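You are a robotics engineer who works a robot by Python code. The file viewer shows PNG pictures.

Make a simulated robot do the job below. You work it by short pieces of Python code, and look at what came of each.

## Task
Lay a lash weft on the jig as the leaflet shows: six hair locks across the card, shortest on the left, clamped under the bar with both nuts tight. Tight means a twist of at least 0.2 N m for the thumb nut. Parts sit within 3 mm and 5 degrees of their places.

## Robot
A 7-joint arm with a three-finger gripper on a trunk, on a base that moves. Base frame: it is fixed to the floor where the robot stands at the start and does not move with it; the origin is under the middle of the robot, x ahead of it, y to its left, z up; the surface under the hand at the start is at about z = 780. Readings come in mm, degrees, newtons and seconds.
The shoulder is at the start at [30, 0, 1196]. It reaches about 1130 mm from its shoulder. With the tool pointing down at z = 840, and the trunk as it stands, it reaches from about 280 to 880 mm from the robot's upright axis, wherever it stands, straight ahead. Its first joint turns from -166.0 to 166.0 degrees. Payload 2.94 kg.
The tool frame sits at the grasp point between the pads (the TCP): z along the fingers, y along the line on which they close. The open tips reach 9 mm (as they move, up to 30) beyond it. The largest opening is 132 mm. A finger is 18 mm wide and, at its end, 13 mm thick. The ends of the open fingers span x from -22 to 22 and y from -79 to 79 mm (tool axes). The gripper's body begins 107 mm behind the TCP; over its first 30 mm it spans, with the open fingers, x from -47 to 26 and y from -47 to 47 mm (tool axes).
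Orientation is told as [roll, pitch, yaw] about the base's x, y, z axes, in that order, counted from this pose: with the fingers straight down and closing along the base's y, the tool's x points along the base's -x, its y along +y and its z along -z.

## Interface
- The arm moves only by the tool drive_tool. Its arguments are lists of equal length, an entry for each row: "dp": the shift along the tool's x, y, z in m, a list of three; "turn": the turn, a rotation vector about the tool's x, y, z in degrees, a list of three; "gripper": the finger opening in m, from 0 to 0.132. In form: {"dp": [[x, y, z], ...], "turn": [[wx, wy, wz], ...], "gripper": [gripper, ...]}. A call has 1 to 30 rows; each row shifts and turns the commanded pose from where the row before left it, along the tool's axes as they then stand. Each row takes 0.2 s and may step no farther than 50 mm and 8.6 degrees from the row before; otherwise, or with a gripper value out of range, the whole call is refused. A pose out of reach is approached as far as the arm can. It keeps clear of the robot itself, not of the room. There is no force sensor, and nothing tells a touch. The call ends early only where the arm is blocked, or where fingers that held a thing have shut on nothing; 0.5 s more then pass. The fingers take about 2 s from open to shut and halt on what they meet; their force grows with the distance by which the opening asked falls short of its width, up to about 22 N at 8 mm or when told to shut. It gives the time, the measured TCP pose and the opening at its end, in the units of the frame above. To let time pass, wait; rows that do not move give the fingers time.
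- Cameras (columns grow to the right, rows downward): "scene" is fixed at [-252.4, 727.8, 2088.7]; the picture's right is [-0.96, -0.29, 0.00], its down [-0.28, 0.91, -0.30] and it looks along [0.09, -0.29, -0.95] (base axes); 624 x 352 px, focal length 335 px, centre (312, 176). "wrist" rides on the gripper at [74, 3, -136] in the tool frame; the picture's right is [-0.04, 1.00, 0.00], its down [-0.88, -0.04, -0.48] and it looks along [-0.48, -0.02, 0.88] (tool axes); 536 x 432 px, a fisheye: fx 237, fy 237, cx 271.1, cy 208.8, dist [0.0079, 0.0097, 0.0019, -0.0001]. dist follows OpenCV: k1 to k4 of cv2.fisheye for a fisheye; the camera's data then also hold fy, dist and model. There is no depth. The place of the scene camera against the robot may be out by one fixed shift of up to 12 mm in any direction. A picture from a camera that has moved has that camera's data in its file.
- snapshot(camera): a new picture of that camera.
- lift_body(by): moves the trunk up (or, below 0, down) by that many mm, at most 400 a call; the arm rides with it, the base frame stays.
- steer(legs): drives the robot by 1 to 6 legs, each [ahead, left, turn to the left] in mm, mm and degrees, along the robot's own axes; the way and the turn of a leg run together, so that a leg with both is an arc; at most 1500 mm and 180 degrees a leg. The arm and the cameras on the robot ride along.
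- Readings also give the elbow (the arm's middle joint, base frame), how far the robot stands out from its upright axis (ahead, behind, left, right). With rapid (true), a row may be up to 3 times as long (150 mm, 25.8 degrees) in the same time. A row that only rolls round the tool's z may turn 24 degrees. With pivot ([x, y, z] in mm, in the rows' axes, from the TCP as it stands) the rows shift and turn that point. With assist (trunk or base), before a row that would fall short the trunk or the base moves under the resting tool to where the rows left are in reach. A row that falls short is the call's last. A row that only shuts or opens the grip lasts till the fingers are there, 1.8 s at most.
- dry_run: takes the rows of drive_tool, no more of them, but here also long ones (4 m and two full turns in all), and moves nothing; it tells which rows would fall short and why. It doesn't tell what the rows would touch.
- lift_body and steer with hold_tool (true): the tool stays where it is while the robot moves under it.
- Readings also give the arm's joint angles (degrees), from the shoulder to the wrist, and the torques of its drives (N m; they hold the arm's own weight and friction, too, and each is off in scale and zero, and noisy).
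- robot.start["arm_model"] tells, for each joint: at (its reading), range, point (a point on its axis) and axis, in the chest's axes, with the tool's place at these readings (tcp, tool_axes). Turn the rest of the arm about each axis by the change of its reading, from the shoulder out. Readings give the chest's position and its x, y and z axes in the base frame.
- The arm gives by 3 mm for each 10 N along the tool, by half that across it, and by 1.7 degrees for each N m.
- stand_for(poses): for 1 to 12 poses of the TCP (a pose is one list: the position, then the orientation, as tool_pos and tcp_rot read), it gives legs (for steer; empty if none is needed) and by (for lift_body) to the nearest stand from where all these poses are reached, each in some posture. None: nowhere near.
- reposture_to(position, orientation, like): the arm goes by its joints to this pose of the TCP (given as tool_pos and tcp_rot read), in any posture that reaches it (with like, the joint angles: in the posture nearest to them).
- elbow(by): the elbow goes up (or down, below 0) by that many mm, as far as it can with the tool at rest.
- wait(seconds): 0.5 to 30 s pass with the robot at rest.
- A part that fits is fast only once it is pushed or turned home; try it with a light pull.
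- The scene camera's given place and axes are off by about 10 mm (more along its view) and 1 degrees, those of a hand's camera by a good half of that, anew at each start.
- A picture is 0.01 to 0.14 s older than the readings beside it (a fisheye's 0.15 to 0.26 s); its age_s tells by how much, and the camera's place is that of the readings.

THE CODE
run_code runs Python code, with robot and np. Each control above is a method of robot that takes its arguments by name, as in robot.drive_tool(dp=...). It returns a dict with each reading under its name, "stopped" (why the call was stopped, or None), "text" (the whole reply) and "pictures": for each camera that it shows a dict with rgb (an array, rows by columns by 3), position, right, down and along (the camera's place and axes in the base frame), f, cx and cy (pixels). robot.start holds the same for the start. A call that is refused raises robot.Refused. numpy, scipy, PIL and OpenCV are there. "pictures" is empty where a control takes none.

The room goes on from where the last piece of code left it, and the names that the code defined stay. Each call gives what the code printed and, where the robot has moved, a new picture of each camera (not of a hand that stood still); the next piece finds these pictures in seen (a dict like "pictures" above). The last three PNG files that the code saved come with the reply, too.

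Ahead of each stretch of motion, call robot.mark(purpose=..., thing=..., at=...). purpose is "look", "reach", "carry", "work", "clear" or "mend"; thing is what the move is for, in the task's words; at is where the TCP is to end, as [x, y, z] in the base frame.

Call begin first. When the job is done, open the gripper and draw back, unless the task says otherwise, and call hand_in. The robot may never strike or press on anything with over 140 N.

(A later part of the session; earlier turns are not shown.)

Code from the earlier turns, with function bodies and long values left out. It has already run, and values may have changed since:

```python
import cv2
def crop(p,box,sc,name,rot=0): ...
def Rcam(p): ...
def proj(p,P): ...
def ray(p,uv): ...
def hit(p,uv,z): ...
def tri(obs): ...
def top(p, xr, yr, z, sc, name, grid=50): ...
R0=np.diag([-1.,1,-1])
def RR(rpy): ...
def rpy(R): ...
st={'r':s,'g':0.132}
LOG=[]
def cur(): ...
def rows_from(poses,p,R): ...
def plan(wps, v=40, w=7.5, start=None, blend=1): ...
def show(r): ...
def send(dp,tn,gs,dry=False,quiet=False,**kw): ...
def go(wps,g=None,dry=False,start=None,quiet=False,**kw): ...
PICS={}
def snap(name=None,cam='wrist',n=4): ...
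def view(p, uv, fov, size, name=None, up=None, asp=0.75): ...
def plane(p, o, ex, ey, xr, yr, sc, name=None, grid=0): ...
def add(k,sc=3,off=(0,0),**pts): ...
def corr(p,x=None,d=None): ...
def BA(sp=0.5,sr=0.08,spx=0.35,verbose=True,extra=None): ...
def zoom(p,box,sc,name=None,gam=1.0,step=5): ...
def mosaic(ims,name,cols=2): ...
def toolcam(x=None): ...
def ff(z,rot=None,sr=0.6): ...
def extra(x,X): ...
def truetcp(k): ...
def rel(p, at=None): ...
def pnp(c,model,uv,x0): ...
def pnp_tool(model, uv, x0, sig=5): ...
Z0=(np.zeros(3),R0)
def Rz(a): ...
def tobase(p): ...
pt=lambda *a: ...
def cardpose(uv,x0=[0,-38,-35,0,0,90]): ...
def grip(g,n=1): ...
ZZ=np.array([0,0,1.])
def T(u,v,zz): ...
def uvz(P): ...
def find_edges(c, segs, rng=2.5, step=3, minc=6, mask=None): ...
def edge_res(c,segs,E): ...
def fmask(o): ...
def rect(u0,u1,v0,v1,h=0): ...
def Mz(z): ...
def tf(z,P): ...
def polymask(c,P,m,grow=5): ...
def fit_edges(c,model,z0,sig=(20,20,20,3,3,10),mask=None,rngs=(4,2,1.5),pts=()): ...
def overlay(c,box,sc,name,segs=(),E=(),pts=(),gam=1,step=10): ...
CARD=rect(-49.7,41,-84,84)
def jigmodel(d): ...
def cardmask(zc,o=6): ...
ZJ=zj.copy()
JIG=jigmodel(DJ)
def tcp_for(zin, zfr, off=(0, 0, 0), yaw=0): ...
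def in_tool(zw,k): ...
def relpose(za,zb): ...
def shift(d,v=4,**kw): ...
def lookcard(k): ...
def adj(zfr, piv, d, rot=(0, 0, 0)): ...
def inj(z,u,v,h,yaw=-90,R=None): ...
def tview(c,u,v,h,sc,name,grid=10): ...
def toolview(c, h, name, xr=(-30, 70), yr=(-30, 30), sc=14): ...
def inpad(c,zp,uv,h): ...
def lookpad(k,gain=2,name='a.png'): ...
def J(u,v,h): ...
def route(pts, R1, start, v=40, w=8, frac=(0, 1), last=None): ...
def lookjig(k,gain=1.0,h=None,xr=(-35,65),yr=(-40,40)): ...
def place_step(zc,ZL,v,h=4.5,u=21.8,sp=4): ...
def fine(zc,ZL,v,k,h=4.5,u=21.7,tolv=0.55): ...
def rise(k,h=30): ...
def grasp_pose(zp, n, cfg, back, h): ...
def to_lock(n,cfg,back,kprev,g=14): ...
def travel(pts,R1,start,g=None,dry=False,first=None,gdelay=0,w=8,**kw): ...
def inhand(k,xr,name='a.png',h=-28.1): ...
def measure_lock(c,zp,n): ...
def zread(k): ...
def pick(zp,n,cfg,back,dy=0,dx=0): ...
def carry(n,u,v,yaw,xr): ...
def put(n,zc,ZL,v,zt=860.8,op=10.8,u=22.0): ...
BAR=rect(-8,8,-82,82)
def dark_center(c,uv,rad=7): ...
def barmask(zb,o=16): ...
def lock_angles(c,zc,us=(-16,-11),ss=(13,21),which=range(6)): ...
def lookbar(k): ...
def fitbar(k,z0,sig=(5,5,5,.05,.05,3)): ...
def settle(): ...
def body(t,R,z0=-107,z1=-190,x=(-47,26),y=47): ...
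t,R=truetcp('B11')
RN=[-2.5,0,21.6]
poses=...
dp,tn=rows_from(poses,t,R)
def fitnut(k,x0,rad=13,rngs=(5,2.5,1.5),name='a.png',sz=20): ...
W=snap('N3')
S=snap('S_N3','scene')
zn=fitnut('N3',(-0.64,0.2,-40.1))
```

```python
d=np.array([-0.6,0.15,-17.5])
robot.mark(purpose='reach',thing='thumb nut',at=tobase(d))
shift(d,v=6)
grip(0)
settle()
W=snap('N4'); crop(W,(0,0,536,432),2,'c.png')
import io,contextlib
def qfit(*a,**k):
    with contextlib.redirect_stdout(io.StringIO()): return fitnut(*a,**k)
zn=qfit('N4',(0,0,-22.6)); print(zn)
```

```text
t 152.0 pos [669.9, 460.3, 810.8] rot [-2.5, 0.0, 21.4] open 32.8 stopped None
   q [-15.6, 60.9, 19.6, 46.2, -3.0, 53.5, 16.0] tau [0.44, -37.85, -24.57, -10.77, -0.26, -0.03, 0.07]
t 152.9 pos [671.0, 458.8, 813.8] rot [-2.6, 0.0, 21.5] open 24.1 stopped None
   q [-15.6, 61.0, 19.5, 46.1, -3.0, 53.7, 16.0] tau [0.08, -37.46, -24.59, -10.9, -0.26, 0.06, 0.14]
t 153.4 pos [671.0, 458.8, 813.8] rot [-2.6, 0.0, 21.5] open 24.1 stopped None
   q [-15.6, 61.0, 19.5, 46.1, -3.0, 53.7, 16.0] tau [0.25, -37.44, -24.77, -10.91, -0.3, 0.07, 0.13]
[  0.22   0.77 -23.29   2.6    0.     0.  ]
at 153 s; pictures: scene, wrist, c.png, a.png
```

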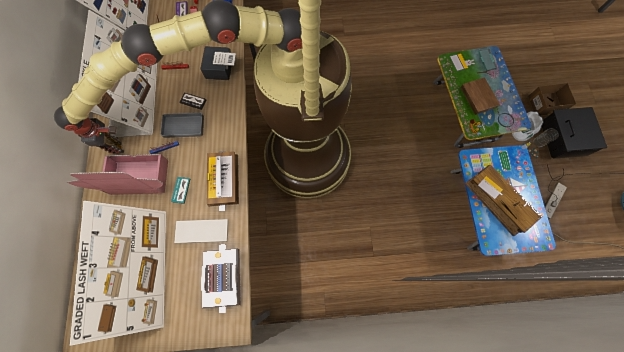

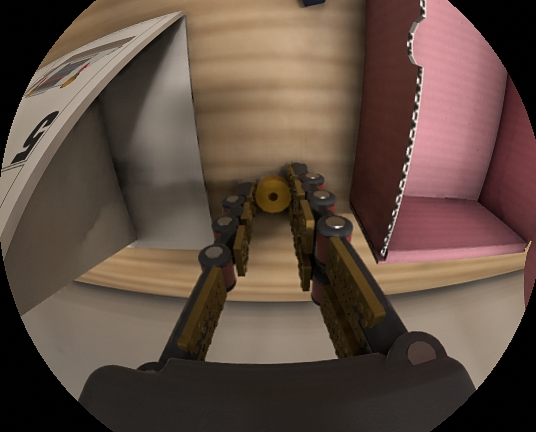

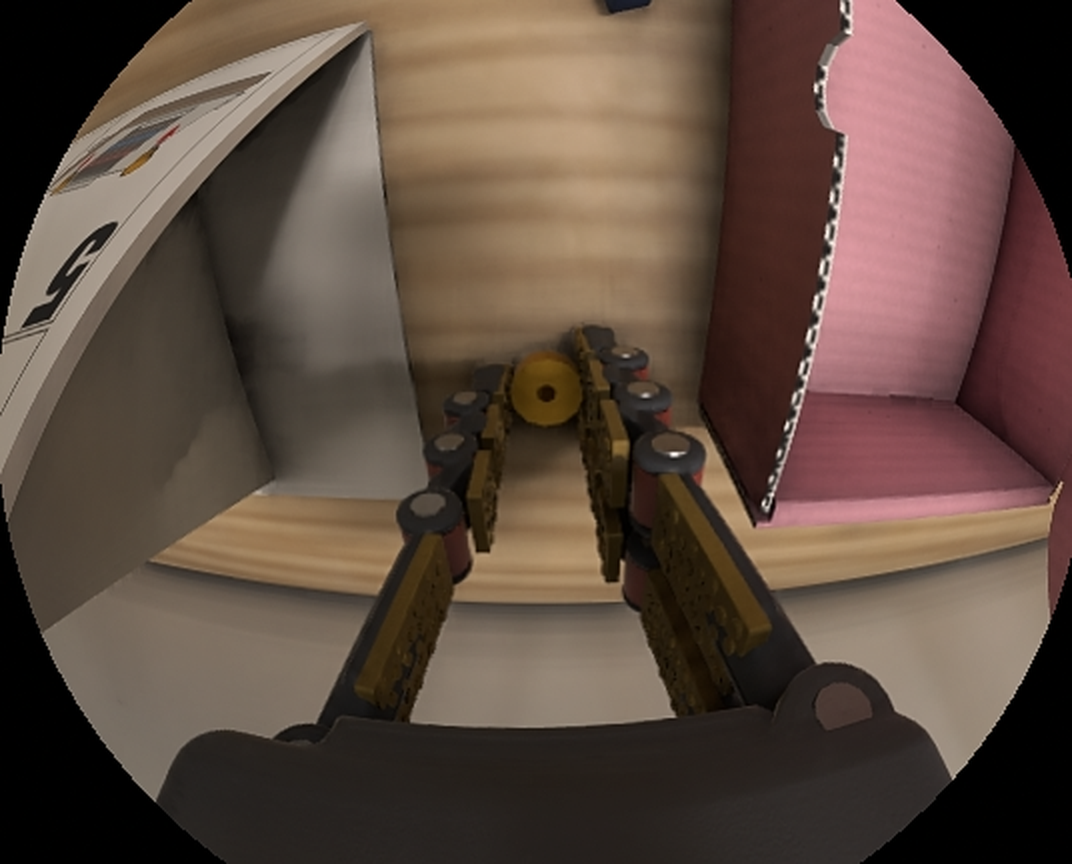

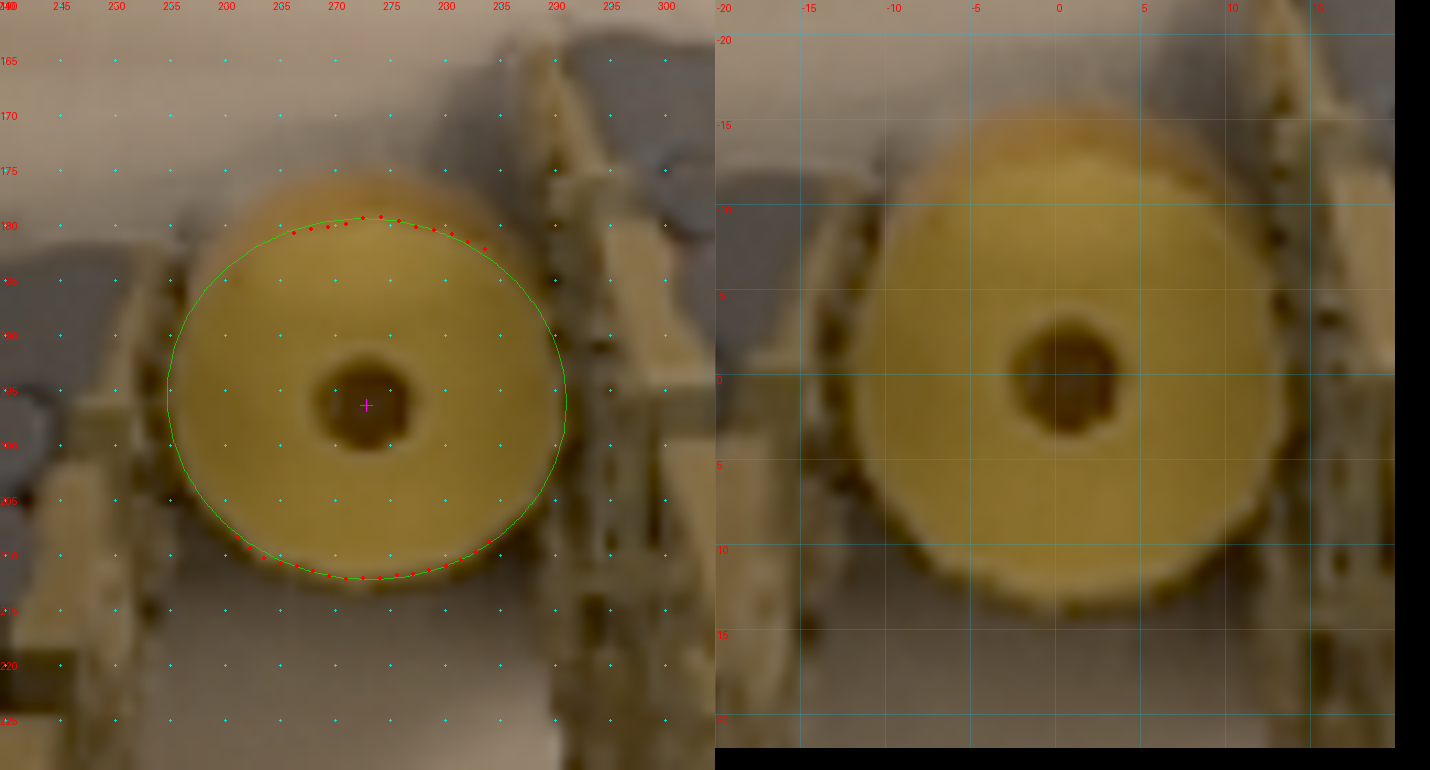

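```python
print(uvz(J(0,70,29)),uvz(J(0,-70,29)))
for r in LOG[-25:]:
    print(r['time'],uvz(r['tool_pos']),r['tcp_rot'],r['joint angles'])
start=truetcp('N4'); print(uvz(start[0]),rpy(start[1]))
pts=[T(790,182.5,852),T(725,186,893),T(640,190,905),T(530,215,915),T(450,315,925),J(0,70,104)]
wps=[(pts[0],RN,20),(pts[1],RN),(pts[2],RN),(pts[3],[0,0,60]),(pts[4],[0,0,130]),(pts[5],[0,0,201.6])]
poses=plan(wps,start=start,v=40,w=20,blend=2); dp,tn=rows_from(poses,*start); print(len(dp))
r=robot.dry_run(dp=dp,turn=tn,gripper=[0]*len(dp)); print(r)
```

```text
[362.65 424.03 851.65] [362.52 284.03 851.65]
102.6 [374.18 326.8  868.5 ] [0.2, 0.0, 19.8] [-44.9, 13.5, 43.8, 98.7, 0.4, 23.6, 45.0]
103.4 [371.79 326.46 861.7 ] [0.2, 0.0, 19.8] [-45.1, 14.0, 44.2, 98.5, 0.3, 22.9, 45.2]
105.3 [372.32 327.54 902.2 ] [0.1, 0.0, 19.8] [-45.2, 10.0, 42.0, 100.5, 0.3, 27.1, 45.3]
108.9 [521.73 567.17 837.5 ] [0.1, -0.1, 107.4] [-50.4, 51.7, 24.2, 54.7, 0.2, 48.9, -37.0]
110.8 [521.32 565.61 819.8 ] [-0.2, 0.0, 107.4] [-50.6, 53.0, 24.6, 54.2, -0.3, 47.7, -36.5]
114.7 [370.07 361.24 868.6 ] [0.2, 0.2, 19.6] [-48.0, 15.7, 42.6, 95.7, 0.8, 25.6, 47.9]
115.5 [373.92 364.44 863.4 ] [0.2, 0.2, 19.6] [-48.0, 16.7, 42.6, 94.9, 0.8, 25.4, 47.8]
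116.0 [372.71 363.85 861.  ] [0.3, 0.2, 19.6] [-48.0, 16.7, 42.7, 95.0, 0.8, 25.2, 47.7]
116.3 [372.55 363.7  861.1 ] [0.2, 0.2, 19.6] [-48.0, 16.7, 42.7, 95.0, 0.8, 25.2, 47.8]
118.5 [371.98 360.91 902.1 ] [0.2, 0.3, 19.2] [-48.0, 12.9, 40.8, 96.9, 0.7, 29.2, 48.2]
123.5 [ 441.95 -309.64  842.6 ] [0.4, 0.0, 22.5] [35.6, 20.7, 42.4, 91.4, 0.7, 25.5, -38.6]
125.7 [ 441.25 -306.24  815.5 ] [-0.1, 0.0, 22.0] [35.1, 23.2, 43.7, 90.3, 0.2, 22.6, -37.3]
131.0 [363.51 352.54 892.  ] [0.3, -0.2, -68.5] [-48.3, 12.2, 42.3, 98.3, -0.5, 27.0, 137.3]
132.7 [364.26 353.64 884.3 ] [0.3, -0.2, -68.5] [-48.3, 13.5, 42.5, 97.3, -0.5, 26.6, 137.4]
133.7 [361.74 353.24 887.2 ] [0.3, -0.2, -68.5] [-48.5, 12.7, 42.5, 98.0, -0.6, 26.5, 137.7]
134.1 [361.86 356.53 886.2 ] [0.3, -0.2, -68.5] [-48.6, 13.0, 42.4, 97.7, -0.6, 26.7, 137.7]
135.9 [364.11 355.42 878.4 ] [0.1, -0.2, -68.3] [-48.6, 13.8, 42.8, 97.3, -0.6, 26.1, 137.5]
137.1 [362.49 355.42 870.1 ] [0.1, -0.1, -68.2] [-48.5, 14.5, 43.2, 96.9, -0.2, 25.0, 137.0]
138.8 [362.64 356.33 862.9 ] [-0.3, -1.8, -68.3] [-49.1, 16.1, 43.0, 95.6, -2.5, 26.4, 139.6]
140.2 [363.1  356.68 862.7 ] [-0.3, -1.9, -68.3] [-49.1, 16.2, 43.0, 95.6, -2.5, 26.5, 139.7]
143.6 [363.41 353.66 867.7 ] [0.2, 0.1, -68.4] [-48.4, 14.6, 43.4, 97.0, -0.3, 24.5, 137.1]
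148.3 [725.72 185.68 892.5 ] [-2.4, 0.1, 21.5] [-17.3, 42.7, 25.8, 62.2, -2.9, 49.7, 17.7]
150.1 [793.5  180.58 831.  ] [-2.5, 0.0, 21.4] [-15.7, 59.4, 19.4, 46.9, -3.0, 54.5, 16.0]
152.0 [792.3  181.37 810.8 ] [-2.5, 0.0, 21.4] [-15.6, 60.9, 19.6, 46.2, -3.0, 53.5, 16.0]
152.9 [792.78 179.57 813.8 ] [-2.6, 0.0, 21.5] [-15.6, 61.0, 19.5, 46.1, -3.0, 53.7, 16.0]
[794.11 181.1  813.89] [-2.65 -0.02 21.48]
18
{'stopped': None, 'text': 'every row is in reach', 'every row is in reach': '', 'pictures': {}}
at 153 s; pictures: scene, wrist
```

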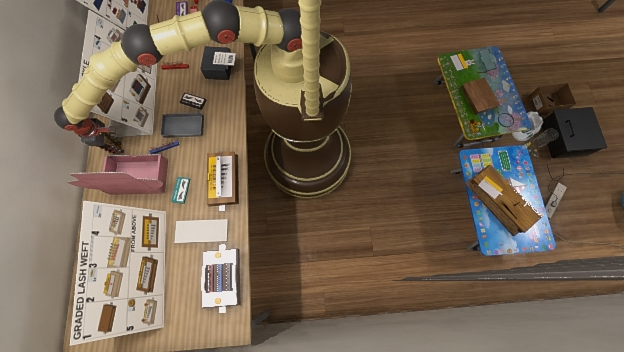

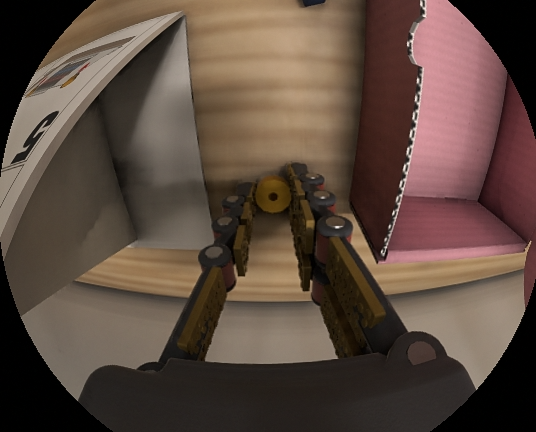

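```python
pts=[T(791,182.5,852),T(725,186,893),T(640,190,905),T(530,215,915),T(450,315,925),J(0,70,106)]
wps=[(pts[0],RN,18),(pts[1],RN,35),(pts[2],RN),(pts[3],[0,0,65]),(pts[4],[0,0,148]),(pts[5],[0,0,235])]
poses=plan(wps,start=start,v=40,w=19,blend=2); dp,tn=rows_from(poses,*start); print(len(dp))
robot.mark(purpose='carry',thing='thumb nut',at=pts[-1].round(1).tolist())
send(dp,tn,[0]*len(dp),rapid=True); st['yaw']=235
settle()
W=snap('N5'); crop(W,(0,0,536,432),2,'c.png')
st['nut_free']=False
zn=qfit('N5',(0,0.6,-23)); print(zn)
zj=in_tool(ZJ,'N5'); print(zj, tf(zj,(0,70,29)))
```

```text
21
t 158.1 pos [179.5, 525.2, 926.8] rot [0.0, -0.2, -124.7] open 24.1 stopped None
   q [-53.6, 15.2, 37.3, 92.9, -0.1, 34.4, -161.5] tau [0.28, -23.48, -20.51, -8.51, -0.26, -0.05, 0.16]
t 158.6 pos [179.4, 525.7, 927.1] rot [0.0, -0.2, -124.8] open 24.1 stopped None
   q [-53.6, 15.2, 37.3, 92.8, -0.1, 34.4, -161.4] tau [0.19, -23.14, -20.62, -8.43, -0.28, 0.0, 0.17]
[-7.96  1.19 -9.27 -0.   -0.    0.  ]
[  35.98   58.33 -104.75   -0.03   -0.05  146.43] [ -2.72  -0.02 -75.78]
at 159 s; pictures: scene, wrist, c.png, a.png
```

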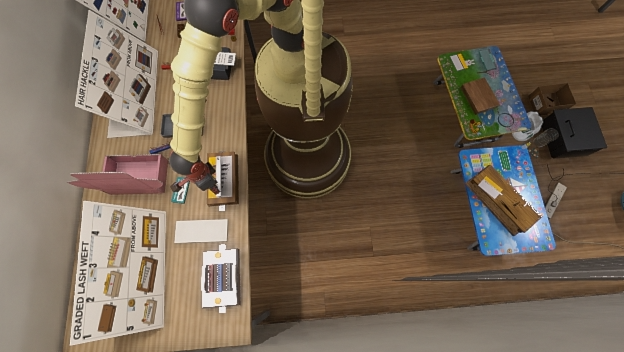

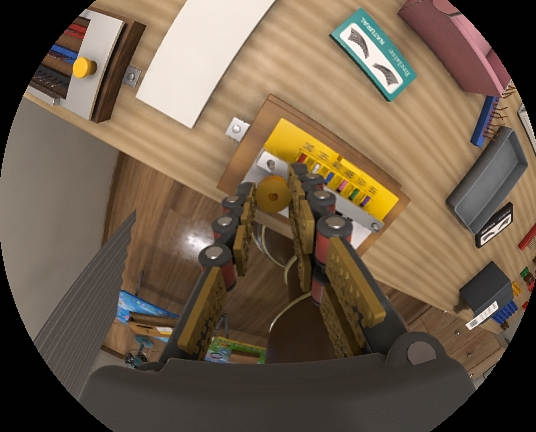

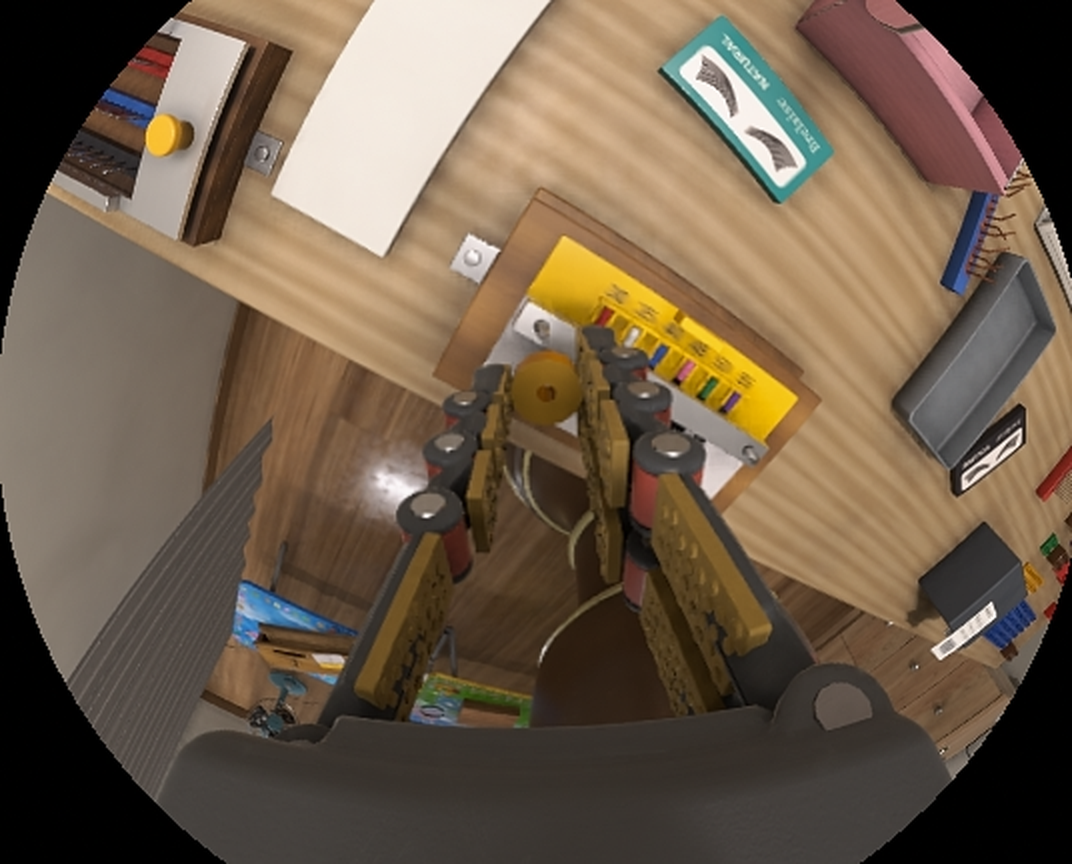

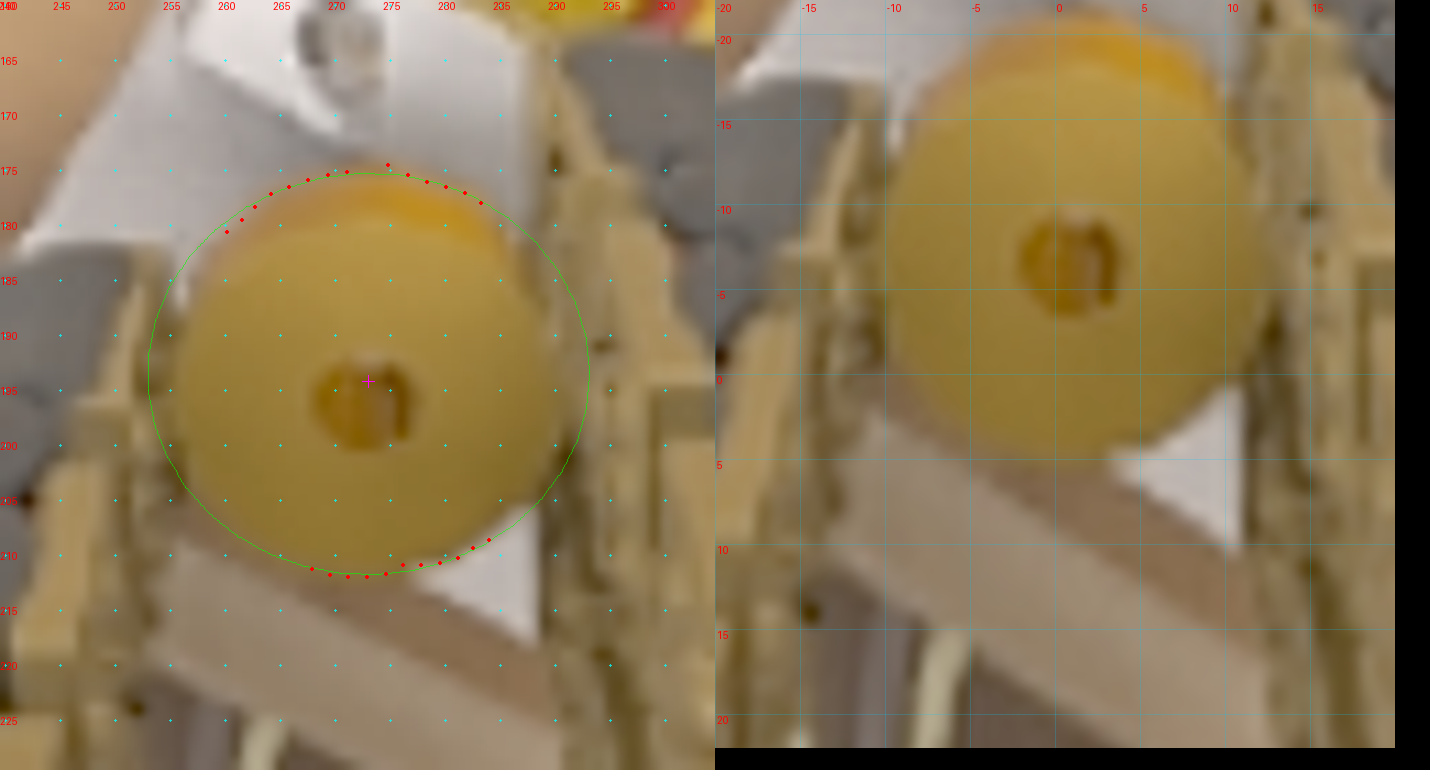

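```python
def nmask(o,zn=(0,0.6,-23)):
    m=fmask(o); c=toolcam(); a=np.radians(np.arange(0,360,15))
    P=np.vstack([np.c_[-zn[0]+15*np.cos(a),zn[1]+15*np.sin(a),0*a-zn[2]+dz] for dz in(0,10)])
    cv2.fillConvexPoly(m,cv2.convexHull(proj(c,P).round().astype(np.int32)),1); return m
def circ(r,h,v=70,u=0,n=24):
    a=np.radians(np.linspace(0,360,n+1)); P=np.c_[u+r*np.cos(a),v+r*np.sin(a),0*a+h]; return np.array([(P[i],P[i+1]) for i in range(n)])
def lookstud(k,v=70,zn=(0,0.6,-23),new=True,box=None):
    W=snap(k,n=8) if new else PICS[k]; c=rel(W,Z0); m=nmask(W['opening'],zn); out=[]
    z0=in_tool(ZJ,k); print('prior stud',tf(z0,(0,v,29)),z0[3:])
    zj,E=fit_edges(c,JIG,z0,sig=(3,3,2,.25,.25,1),mask=m); print('  jig stud',tf(zj,(0,v,29)))
    z1=in_tool(np.r_[J(0,0,3.2),ZJ[3:]],k)
    zc,E2=fit_edges(c,CARD,z1,sig=(3,3,2,.25,.25,1),mask=m); print('  card stud',tf(zc,(0,v,25.8)))
    return c,zj,zc,E,E2
c,zj,zc,E,E2=lookstud('N5')
print(BAR)
M=np.vstack([circ(3,29),circ(3,17.3),circ(3,29,-70),circ(3,17.3,-70)])
mosaic([overlay(c,(255,150,290,180),18,None,tf(zj,M),[],[],gam=1,step=5),overlay(c,(360,210,395,240),18,None,tf(zj,M),[],[],gam=1,step=5)],'a.png')
mosaic([zoom(c,(255,150,290,180),18),zoom(c,(360,210,395,240),18)],'b.png')
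overlay(c,(205,85,420,270),6,'c.png',np.vstack([tf(zj,JIG),tf(zc,CARD)]),E+E2,[],gam=1,step=20);
```

```text
prior stud [ -2.72  -0.02 -75.78] [ -0.03  -0.05 146.43]
fit [  33.3    56.85 -107.24   -0.42   -0.66  146.79] n [10 65 25 29] med [ 0.08 -0.02  0.   -0.03] mad 0.16
  jig stud [ -4.88  -2.08 -78.75]
fit [  33.68   58.34 -102.52    0.09   -0.02  146.4 ] n [ 1 55 17 24] med [-0.24  0.01 -0.03  0.01] mad 0.11
  card stud [ -5.03   0.07 -76.61]
[((-8, -82, 0), (-8, 82, 0)), ((8, -82, 0), (8, 82, 0)), ((-8, -82, 0), (8, -82, 0)), ((-8, 82, 0), (8, 82, 0))]
at 159 s; pictures: a.png, b.png, c.png
```

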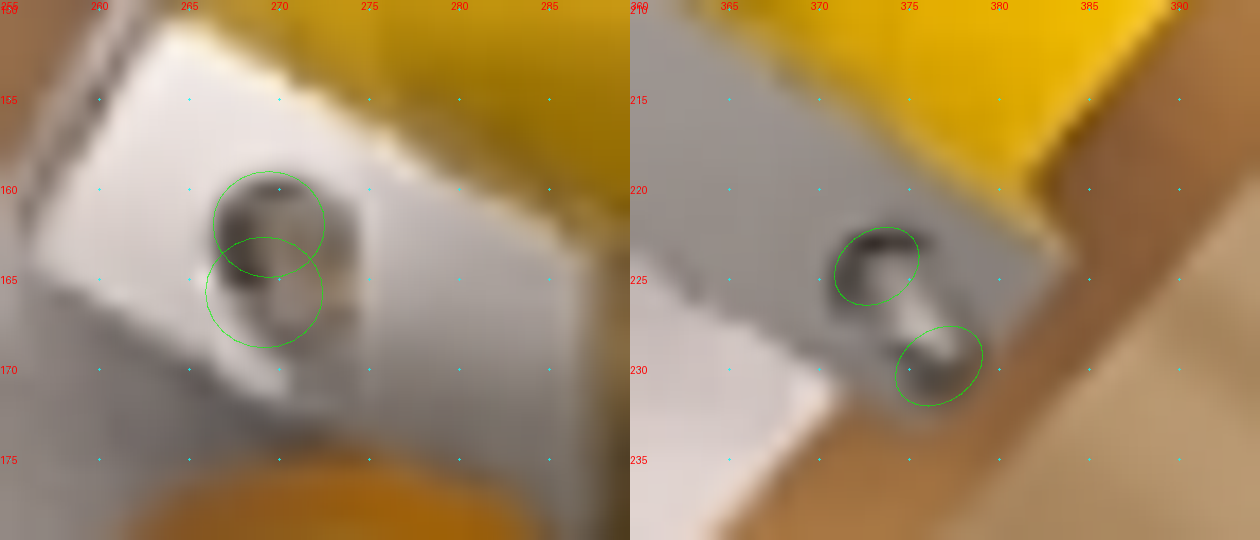

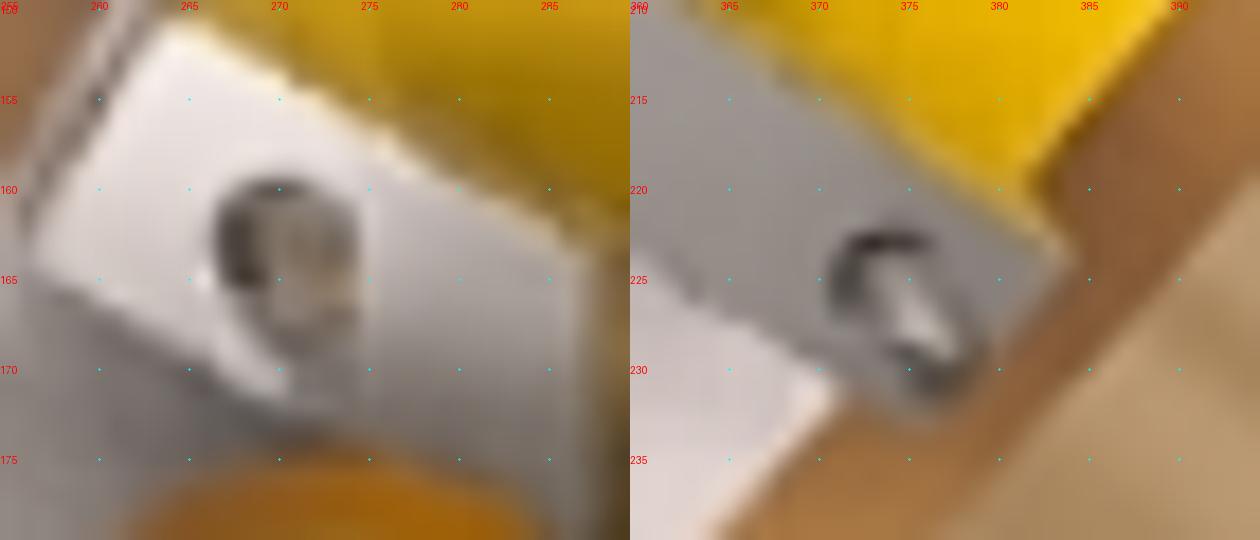

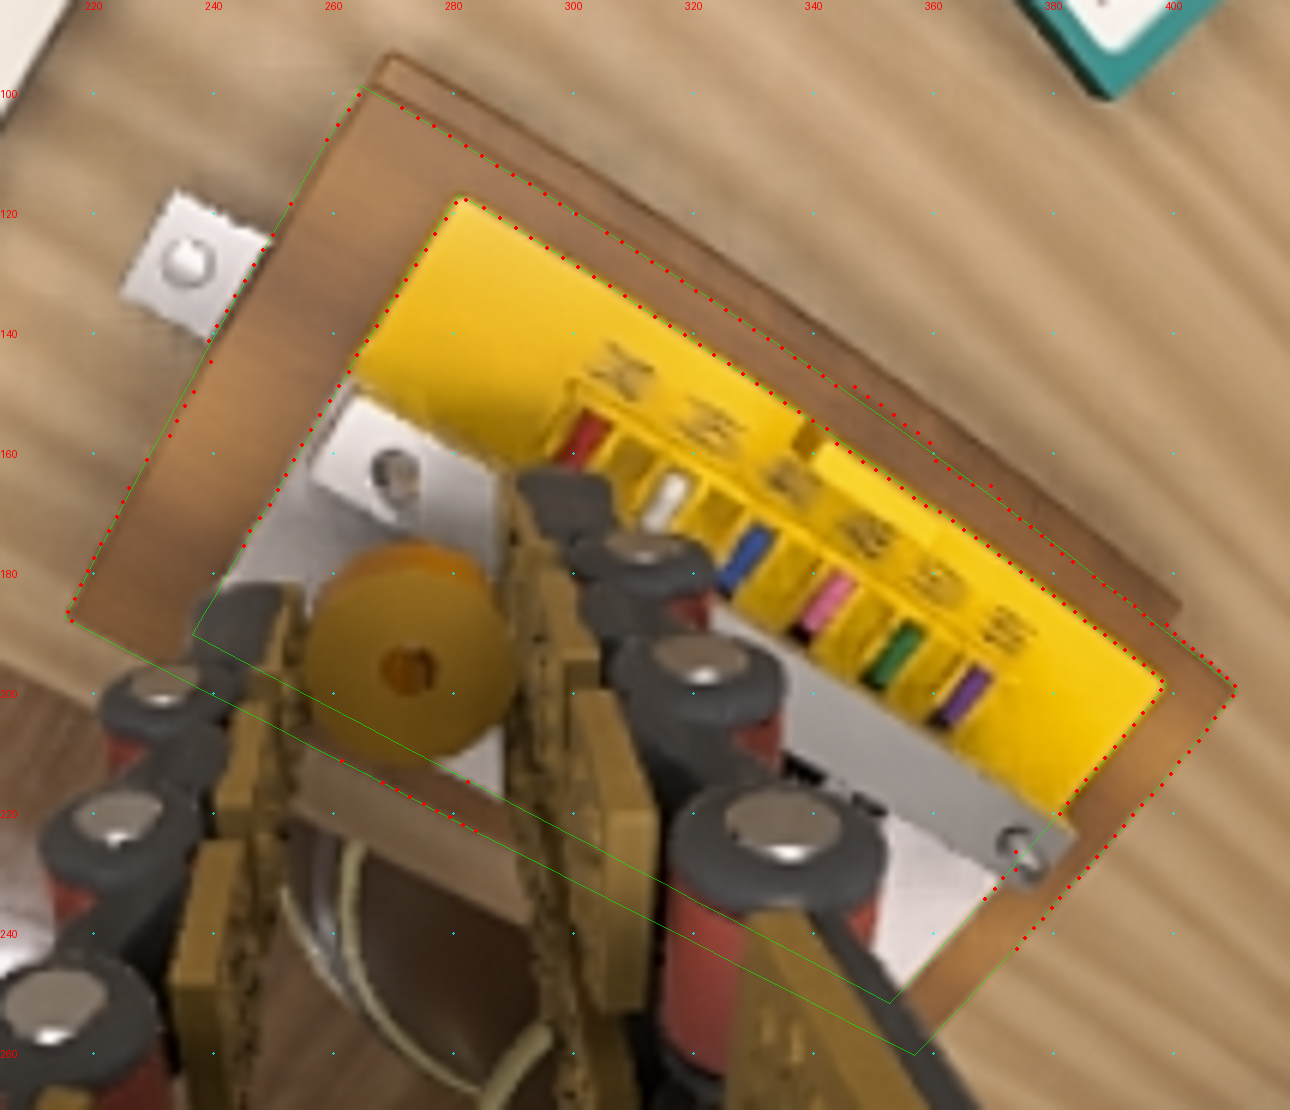

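```python
print(hit(c,(271.5,166.3),-76.0))
d=np.array([-4.8,-0.55,-36.0])
robot.mark(purpose='carry',thing='thumb nut',at=tobase(d))
shift(d,v=12); settle()
c,zj,zc,E,E2=lookstud('N6')
overlay(c,(190,85,450,300),5,'c.png',np.vstack([tf(zj,JIG),tf(zc,CARD),tf(zc,circ(3,25.8)),tf(zc,circ(3,25.8,-70)),tf(zc,circ(3,14,-70))]),E+E2,[],gam=1,step=20);
zoom(c,(245,160,305,220),16,'a.png',gam=.8);
```

```text
[ -5.16   0.07 -76.  ]
t 159.8 pos [180.9, 530.6, 891.3] rot [0.0, -0.2, -124.8] open 24.1 stopped None
   q [-53.4, 19.0, 38.6, 90.8, -0.1, 31.5, -161.6] tau [0.51, -25.0, -20.55, -7.56, -0.17, 0.02, 0.08]
t 160.3 pos [180.8, 530.3, 891.5] rot [0.0, -0.2, -124.8] open 24.1 stopped None
   q [-53.4, 18.9, 38.6, 90.8, -0.1, 31.4, -161.5] tau [0.0, -23.81, -20.75, -8.19, -0.32, 0.11, 0.12]
prior stud [  1.11   0.3  -40.24] [  0.03  -0.07 146.44]
fit [ 38.59  57.14 -71.06  -0.35  -0.52 146.76] n [12 67 24 30] med [ 0.01 -0.01  0.    0.02] mad 0.16
  jig stud [  0.34  -1.69 -42.49]
fit [ 39.04  58.86 -65.76   0.53  -0.02 146.46] n [11 50 14 16] med [-0.   -0.01 -0.03 -0.  ] mad 0.06
  card stud [  0.5    0.72 -39.32]
at 160 s; pictures: scene, wrist, c.png, a.png
```

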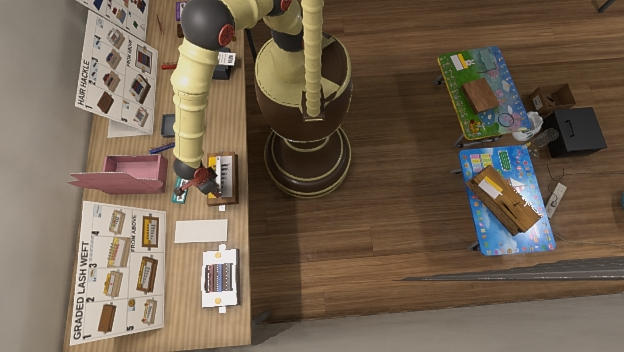

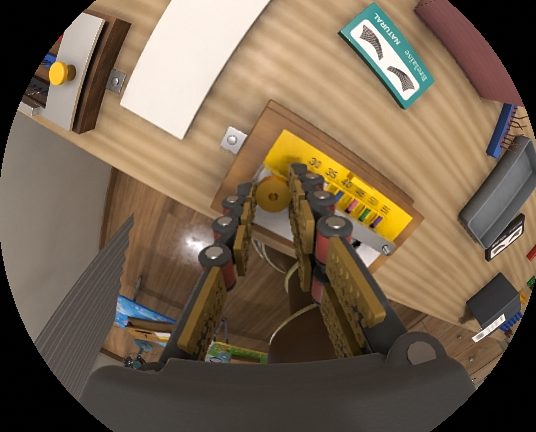

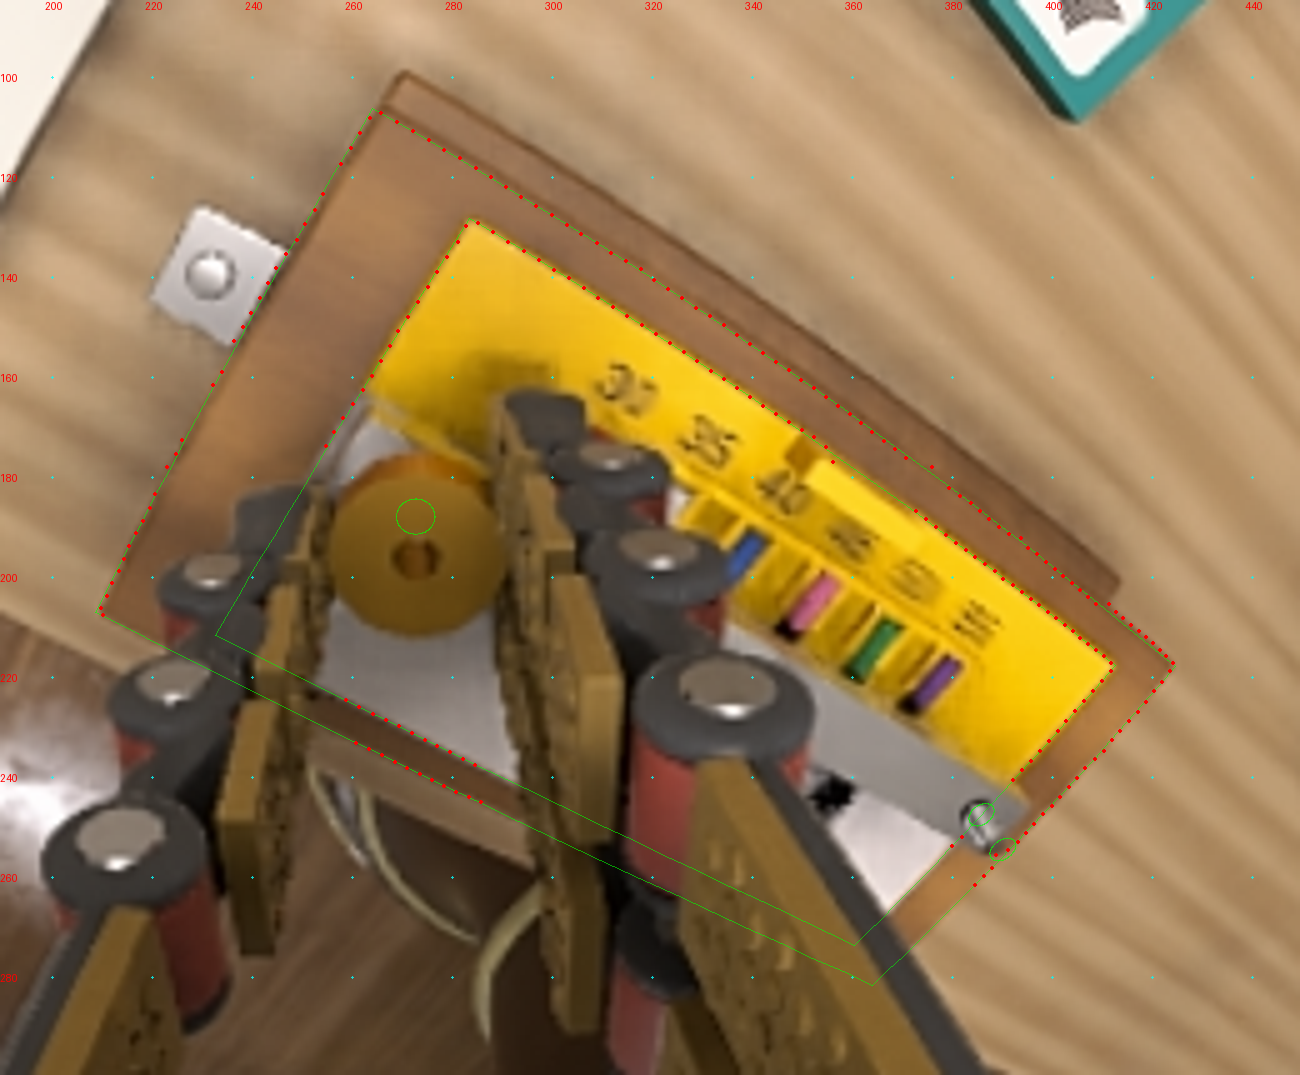

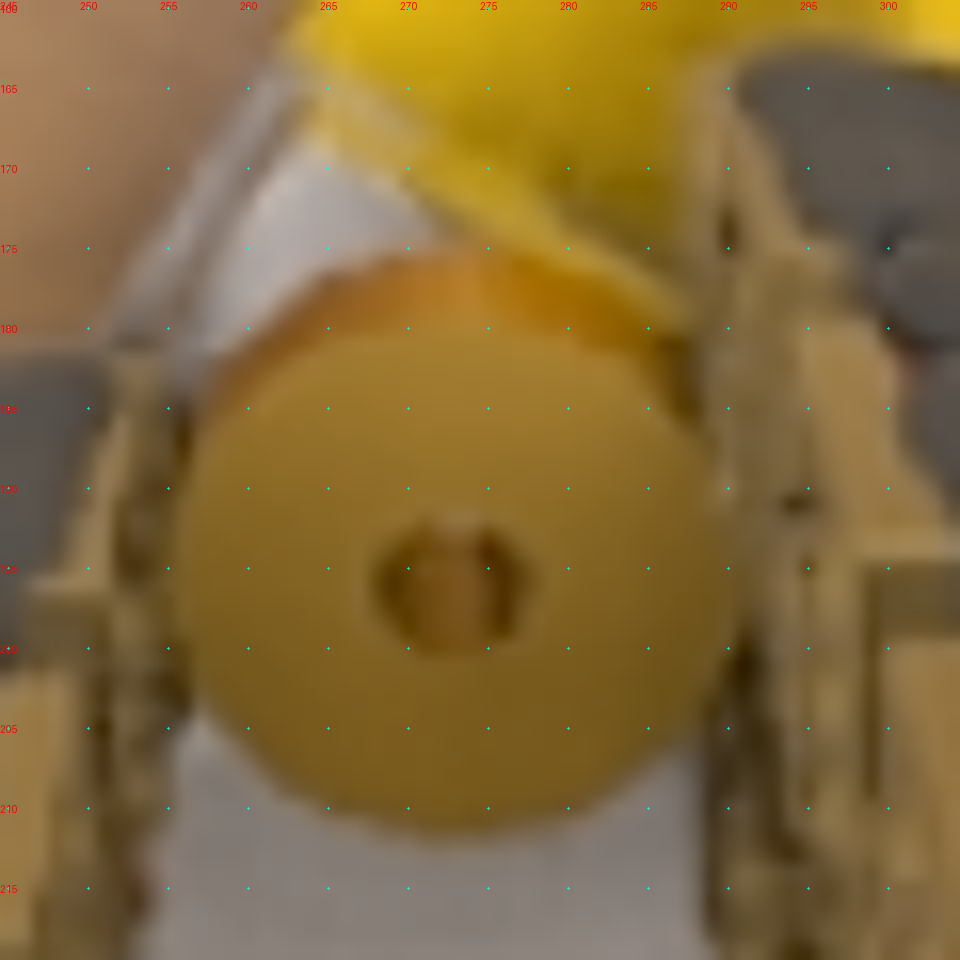

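```python
print(PICS['N6']['read'].keys())
ZS={}
def studfit(k,v=70,z0=None,zn=(0,0.6,-23),new=True,quiet=True):
    W=snap(k,n=6) if new else PICS[k]; c=rel(W,Z0); m=nmask(W['opening'],zn)
    z1=in_tool(np.r_[J(0,0,3.2),ZJ[3:]],k)
    with contextlib.redirect_stdout(io.StringIO()) as f:
        zc,E=fit_edges(c,CARD,z1,sig=(3,3,3,.02,.02,1),mask=m)
    s=tf(zc,(0,v,25.8)); ZS[k]=(zc,s)
    print(k,'stud',s,'yaw',zc[5].round(1),'prior',tf(z1,(0,v,25.8)),f.getvalue().split(' n ')[-1].strip()); return c,zc,E
studfit('N6',new=False)
d=np.array([0,0,-6.0])
robot.mark(purpose='carry',thing='thumb nut',at=tobase(d))
shift(d,v=2.5); settle()
c,zc,E=studfit('N7')
mosaic([zoom(PICS['N6'],(245,160,305,220),11,gam=.8),zoom(c,(245,160,305,220),11,gam=.8)],'a.png');
```

```text
dict_keys(['stopped', 'text', 'taken'])
N6 stud [  0.58   0.45 -40.42] yaw 146.5 prior [  1.11   0.3  -40.24] [11 50 14 17] med [-0.39  0.06 -0.21  0.11] mad 0.11
t 161.3 pos [181.2, 529.7, 885.8] rot [0.0, -0.1, -124.8] open 24.1 stopped None
   q [-53.5, 19.4, 38.8, 90.6, -0.1, 30.9, -161.5] tau [-0.08, -22.76, -19.75, -7.71, -0.28, -0.09, 0.14]
t 161.8 pos [181.2, 529.7, 885.8] rot [0.0, -0.2, -124.8] open 24.1 stopped None
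   q [-53.5, 19.4, 38.8, 90.6, -0.1, 31.0, -161.5] tau [0.16, -23.06, -19.92, -7.47, -0.26, -0.07, 0.12]
N7 stud [  0.82   0.87 -35.3 ] yaw 146.5 prior [  1.62   0.57 -34.9 ] [11 49 18 16] med [-0.63  0.07 -0.17  0.12] mad 0.12
at 162 s; pictures: scene, wrist, a.png
```

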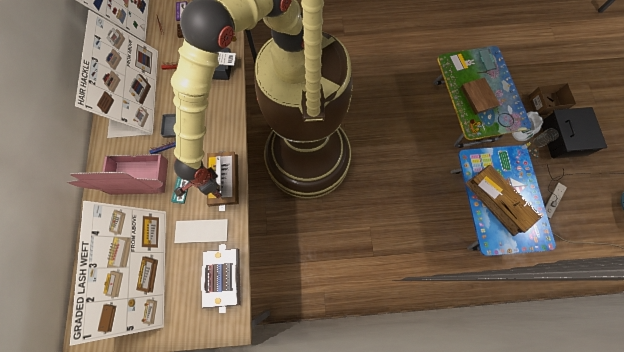

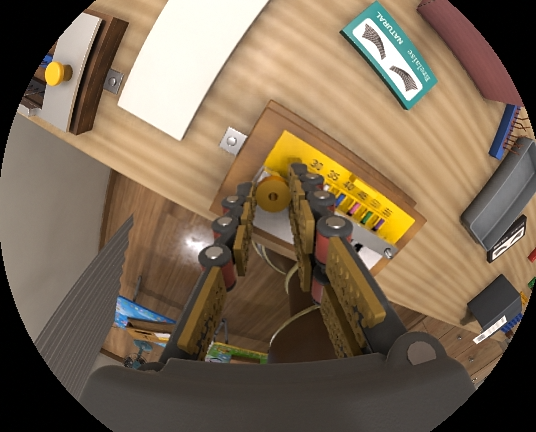

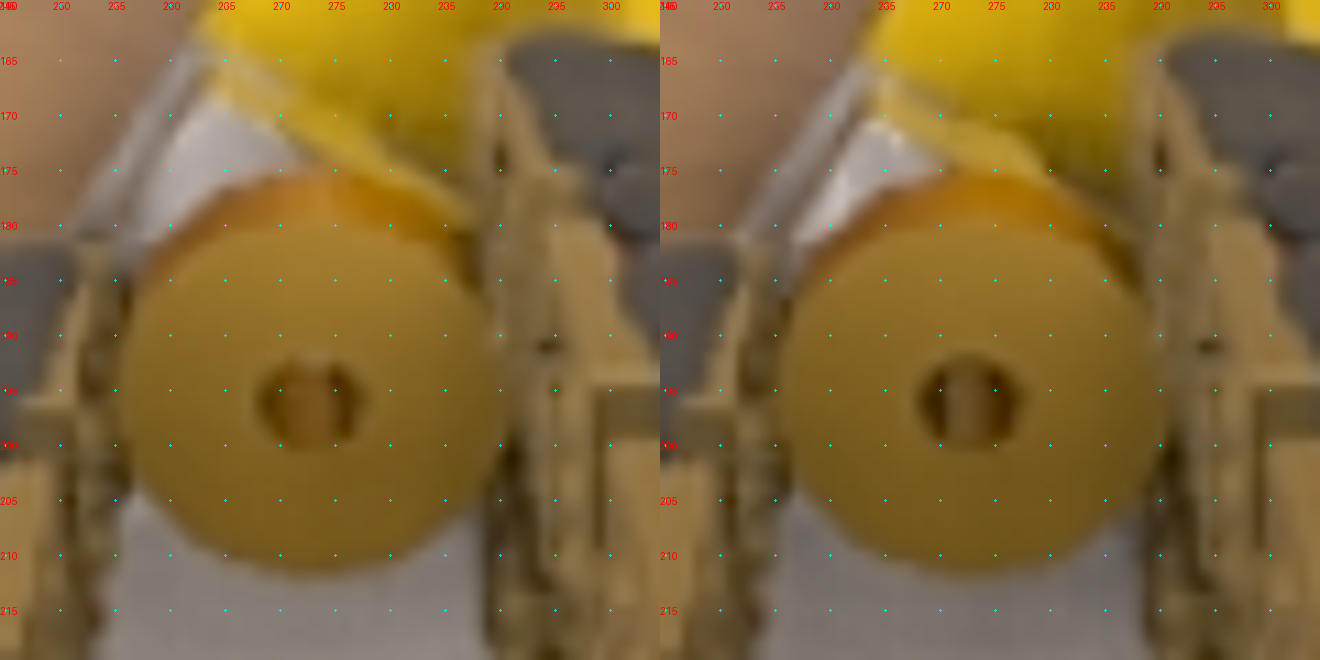

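```python
def screw(deg,dz,g=0,pre=None,step=24):
    n=int(np.ceil(abs(deg)/step)); dp=[[0,0,dz/n/1000]]*n; tn=[[0,0,deg/n]]*n
    if pre is not None: dp=[(R0@np.array(pre,float)/1000).tolist()]+dp; tn=[[0,0,0]]+tn
    st['yaw']-=deg
    return send(dp,tn,[g/1000]*len(dp),**(dict(rapid=True) if dz else {}))
robot.mark(purpose='work',thing='thumb nut',at=tobase((0.4,0.15,-2.0)))
screw(165,0.6,pre=(0.4,0.15,-1.4)); settle()
c,zc,E=studfit('N8')
crop(c,(0,0,536,432),2,'c.png')
mosaic([zoom(PICS['N7'],(245,160,305,220),11,gam=.8),zoom(c,(245,160,305,220),11,gam=.8)],'a.png');
```

```text
t 163.9 pos [180.0, 528.9, 881.6] rot [-0.2, 0.0, 70.0] open 24.1 stopped None
   q [-53.6, 19.5, 39.2, 90.5, -0.5, 30.5, 4.0] tau [0.39, -24.05, -20.8, -8.09, -0.05, 0.14, 0.09]
t 164.4 pos [180.0, 528.9, 882.0] rot [-0.2, 0.1, 70.2] open 24.1 stopped None
   q [-53.6, 19.5, 39.2, 90.5, -0.5, 30.5, 3.9] tau [-0.25, -24.28, -20.7, -7.98, -0.14, 0.16, 0.07]
N8 stud [ -1.01  -0.42 -29.63] yaw -48.5 prior [ -1.82  -0.63 -31.21] [56 43 28  4] med [-0.04  0.1  -0.1   0.62] mad 0.1
at 164 s; pictures: scene, wrist, c.png, a.png
```

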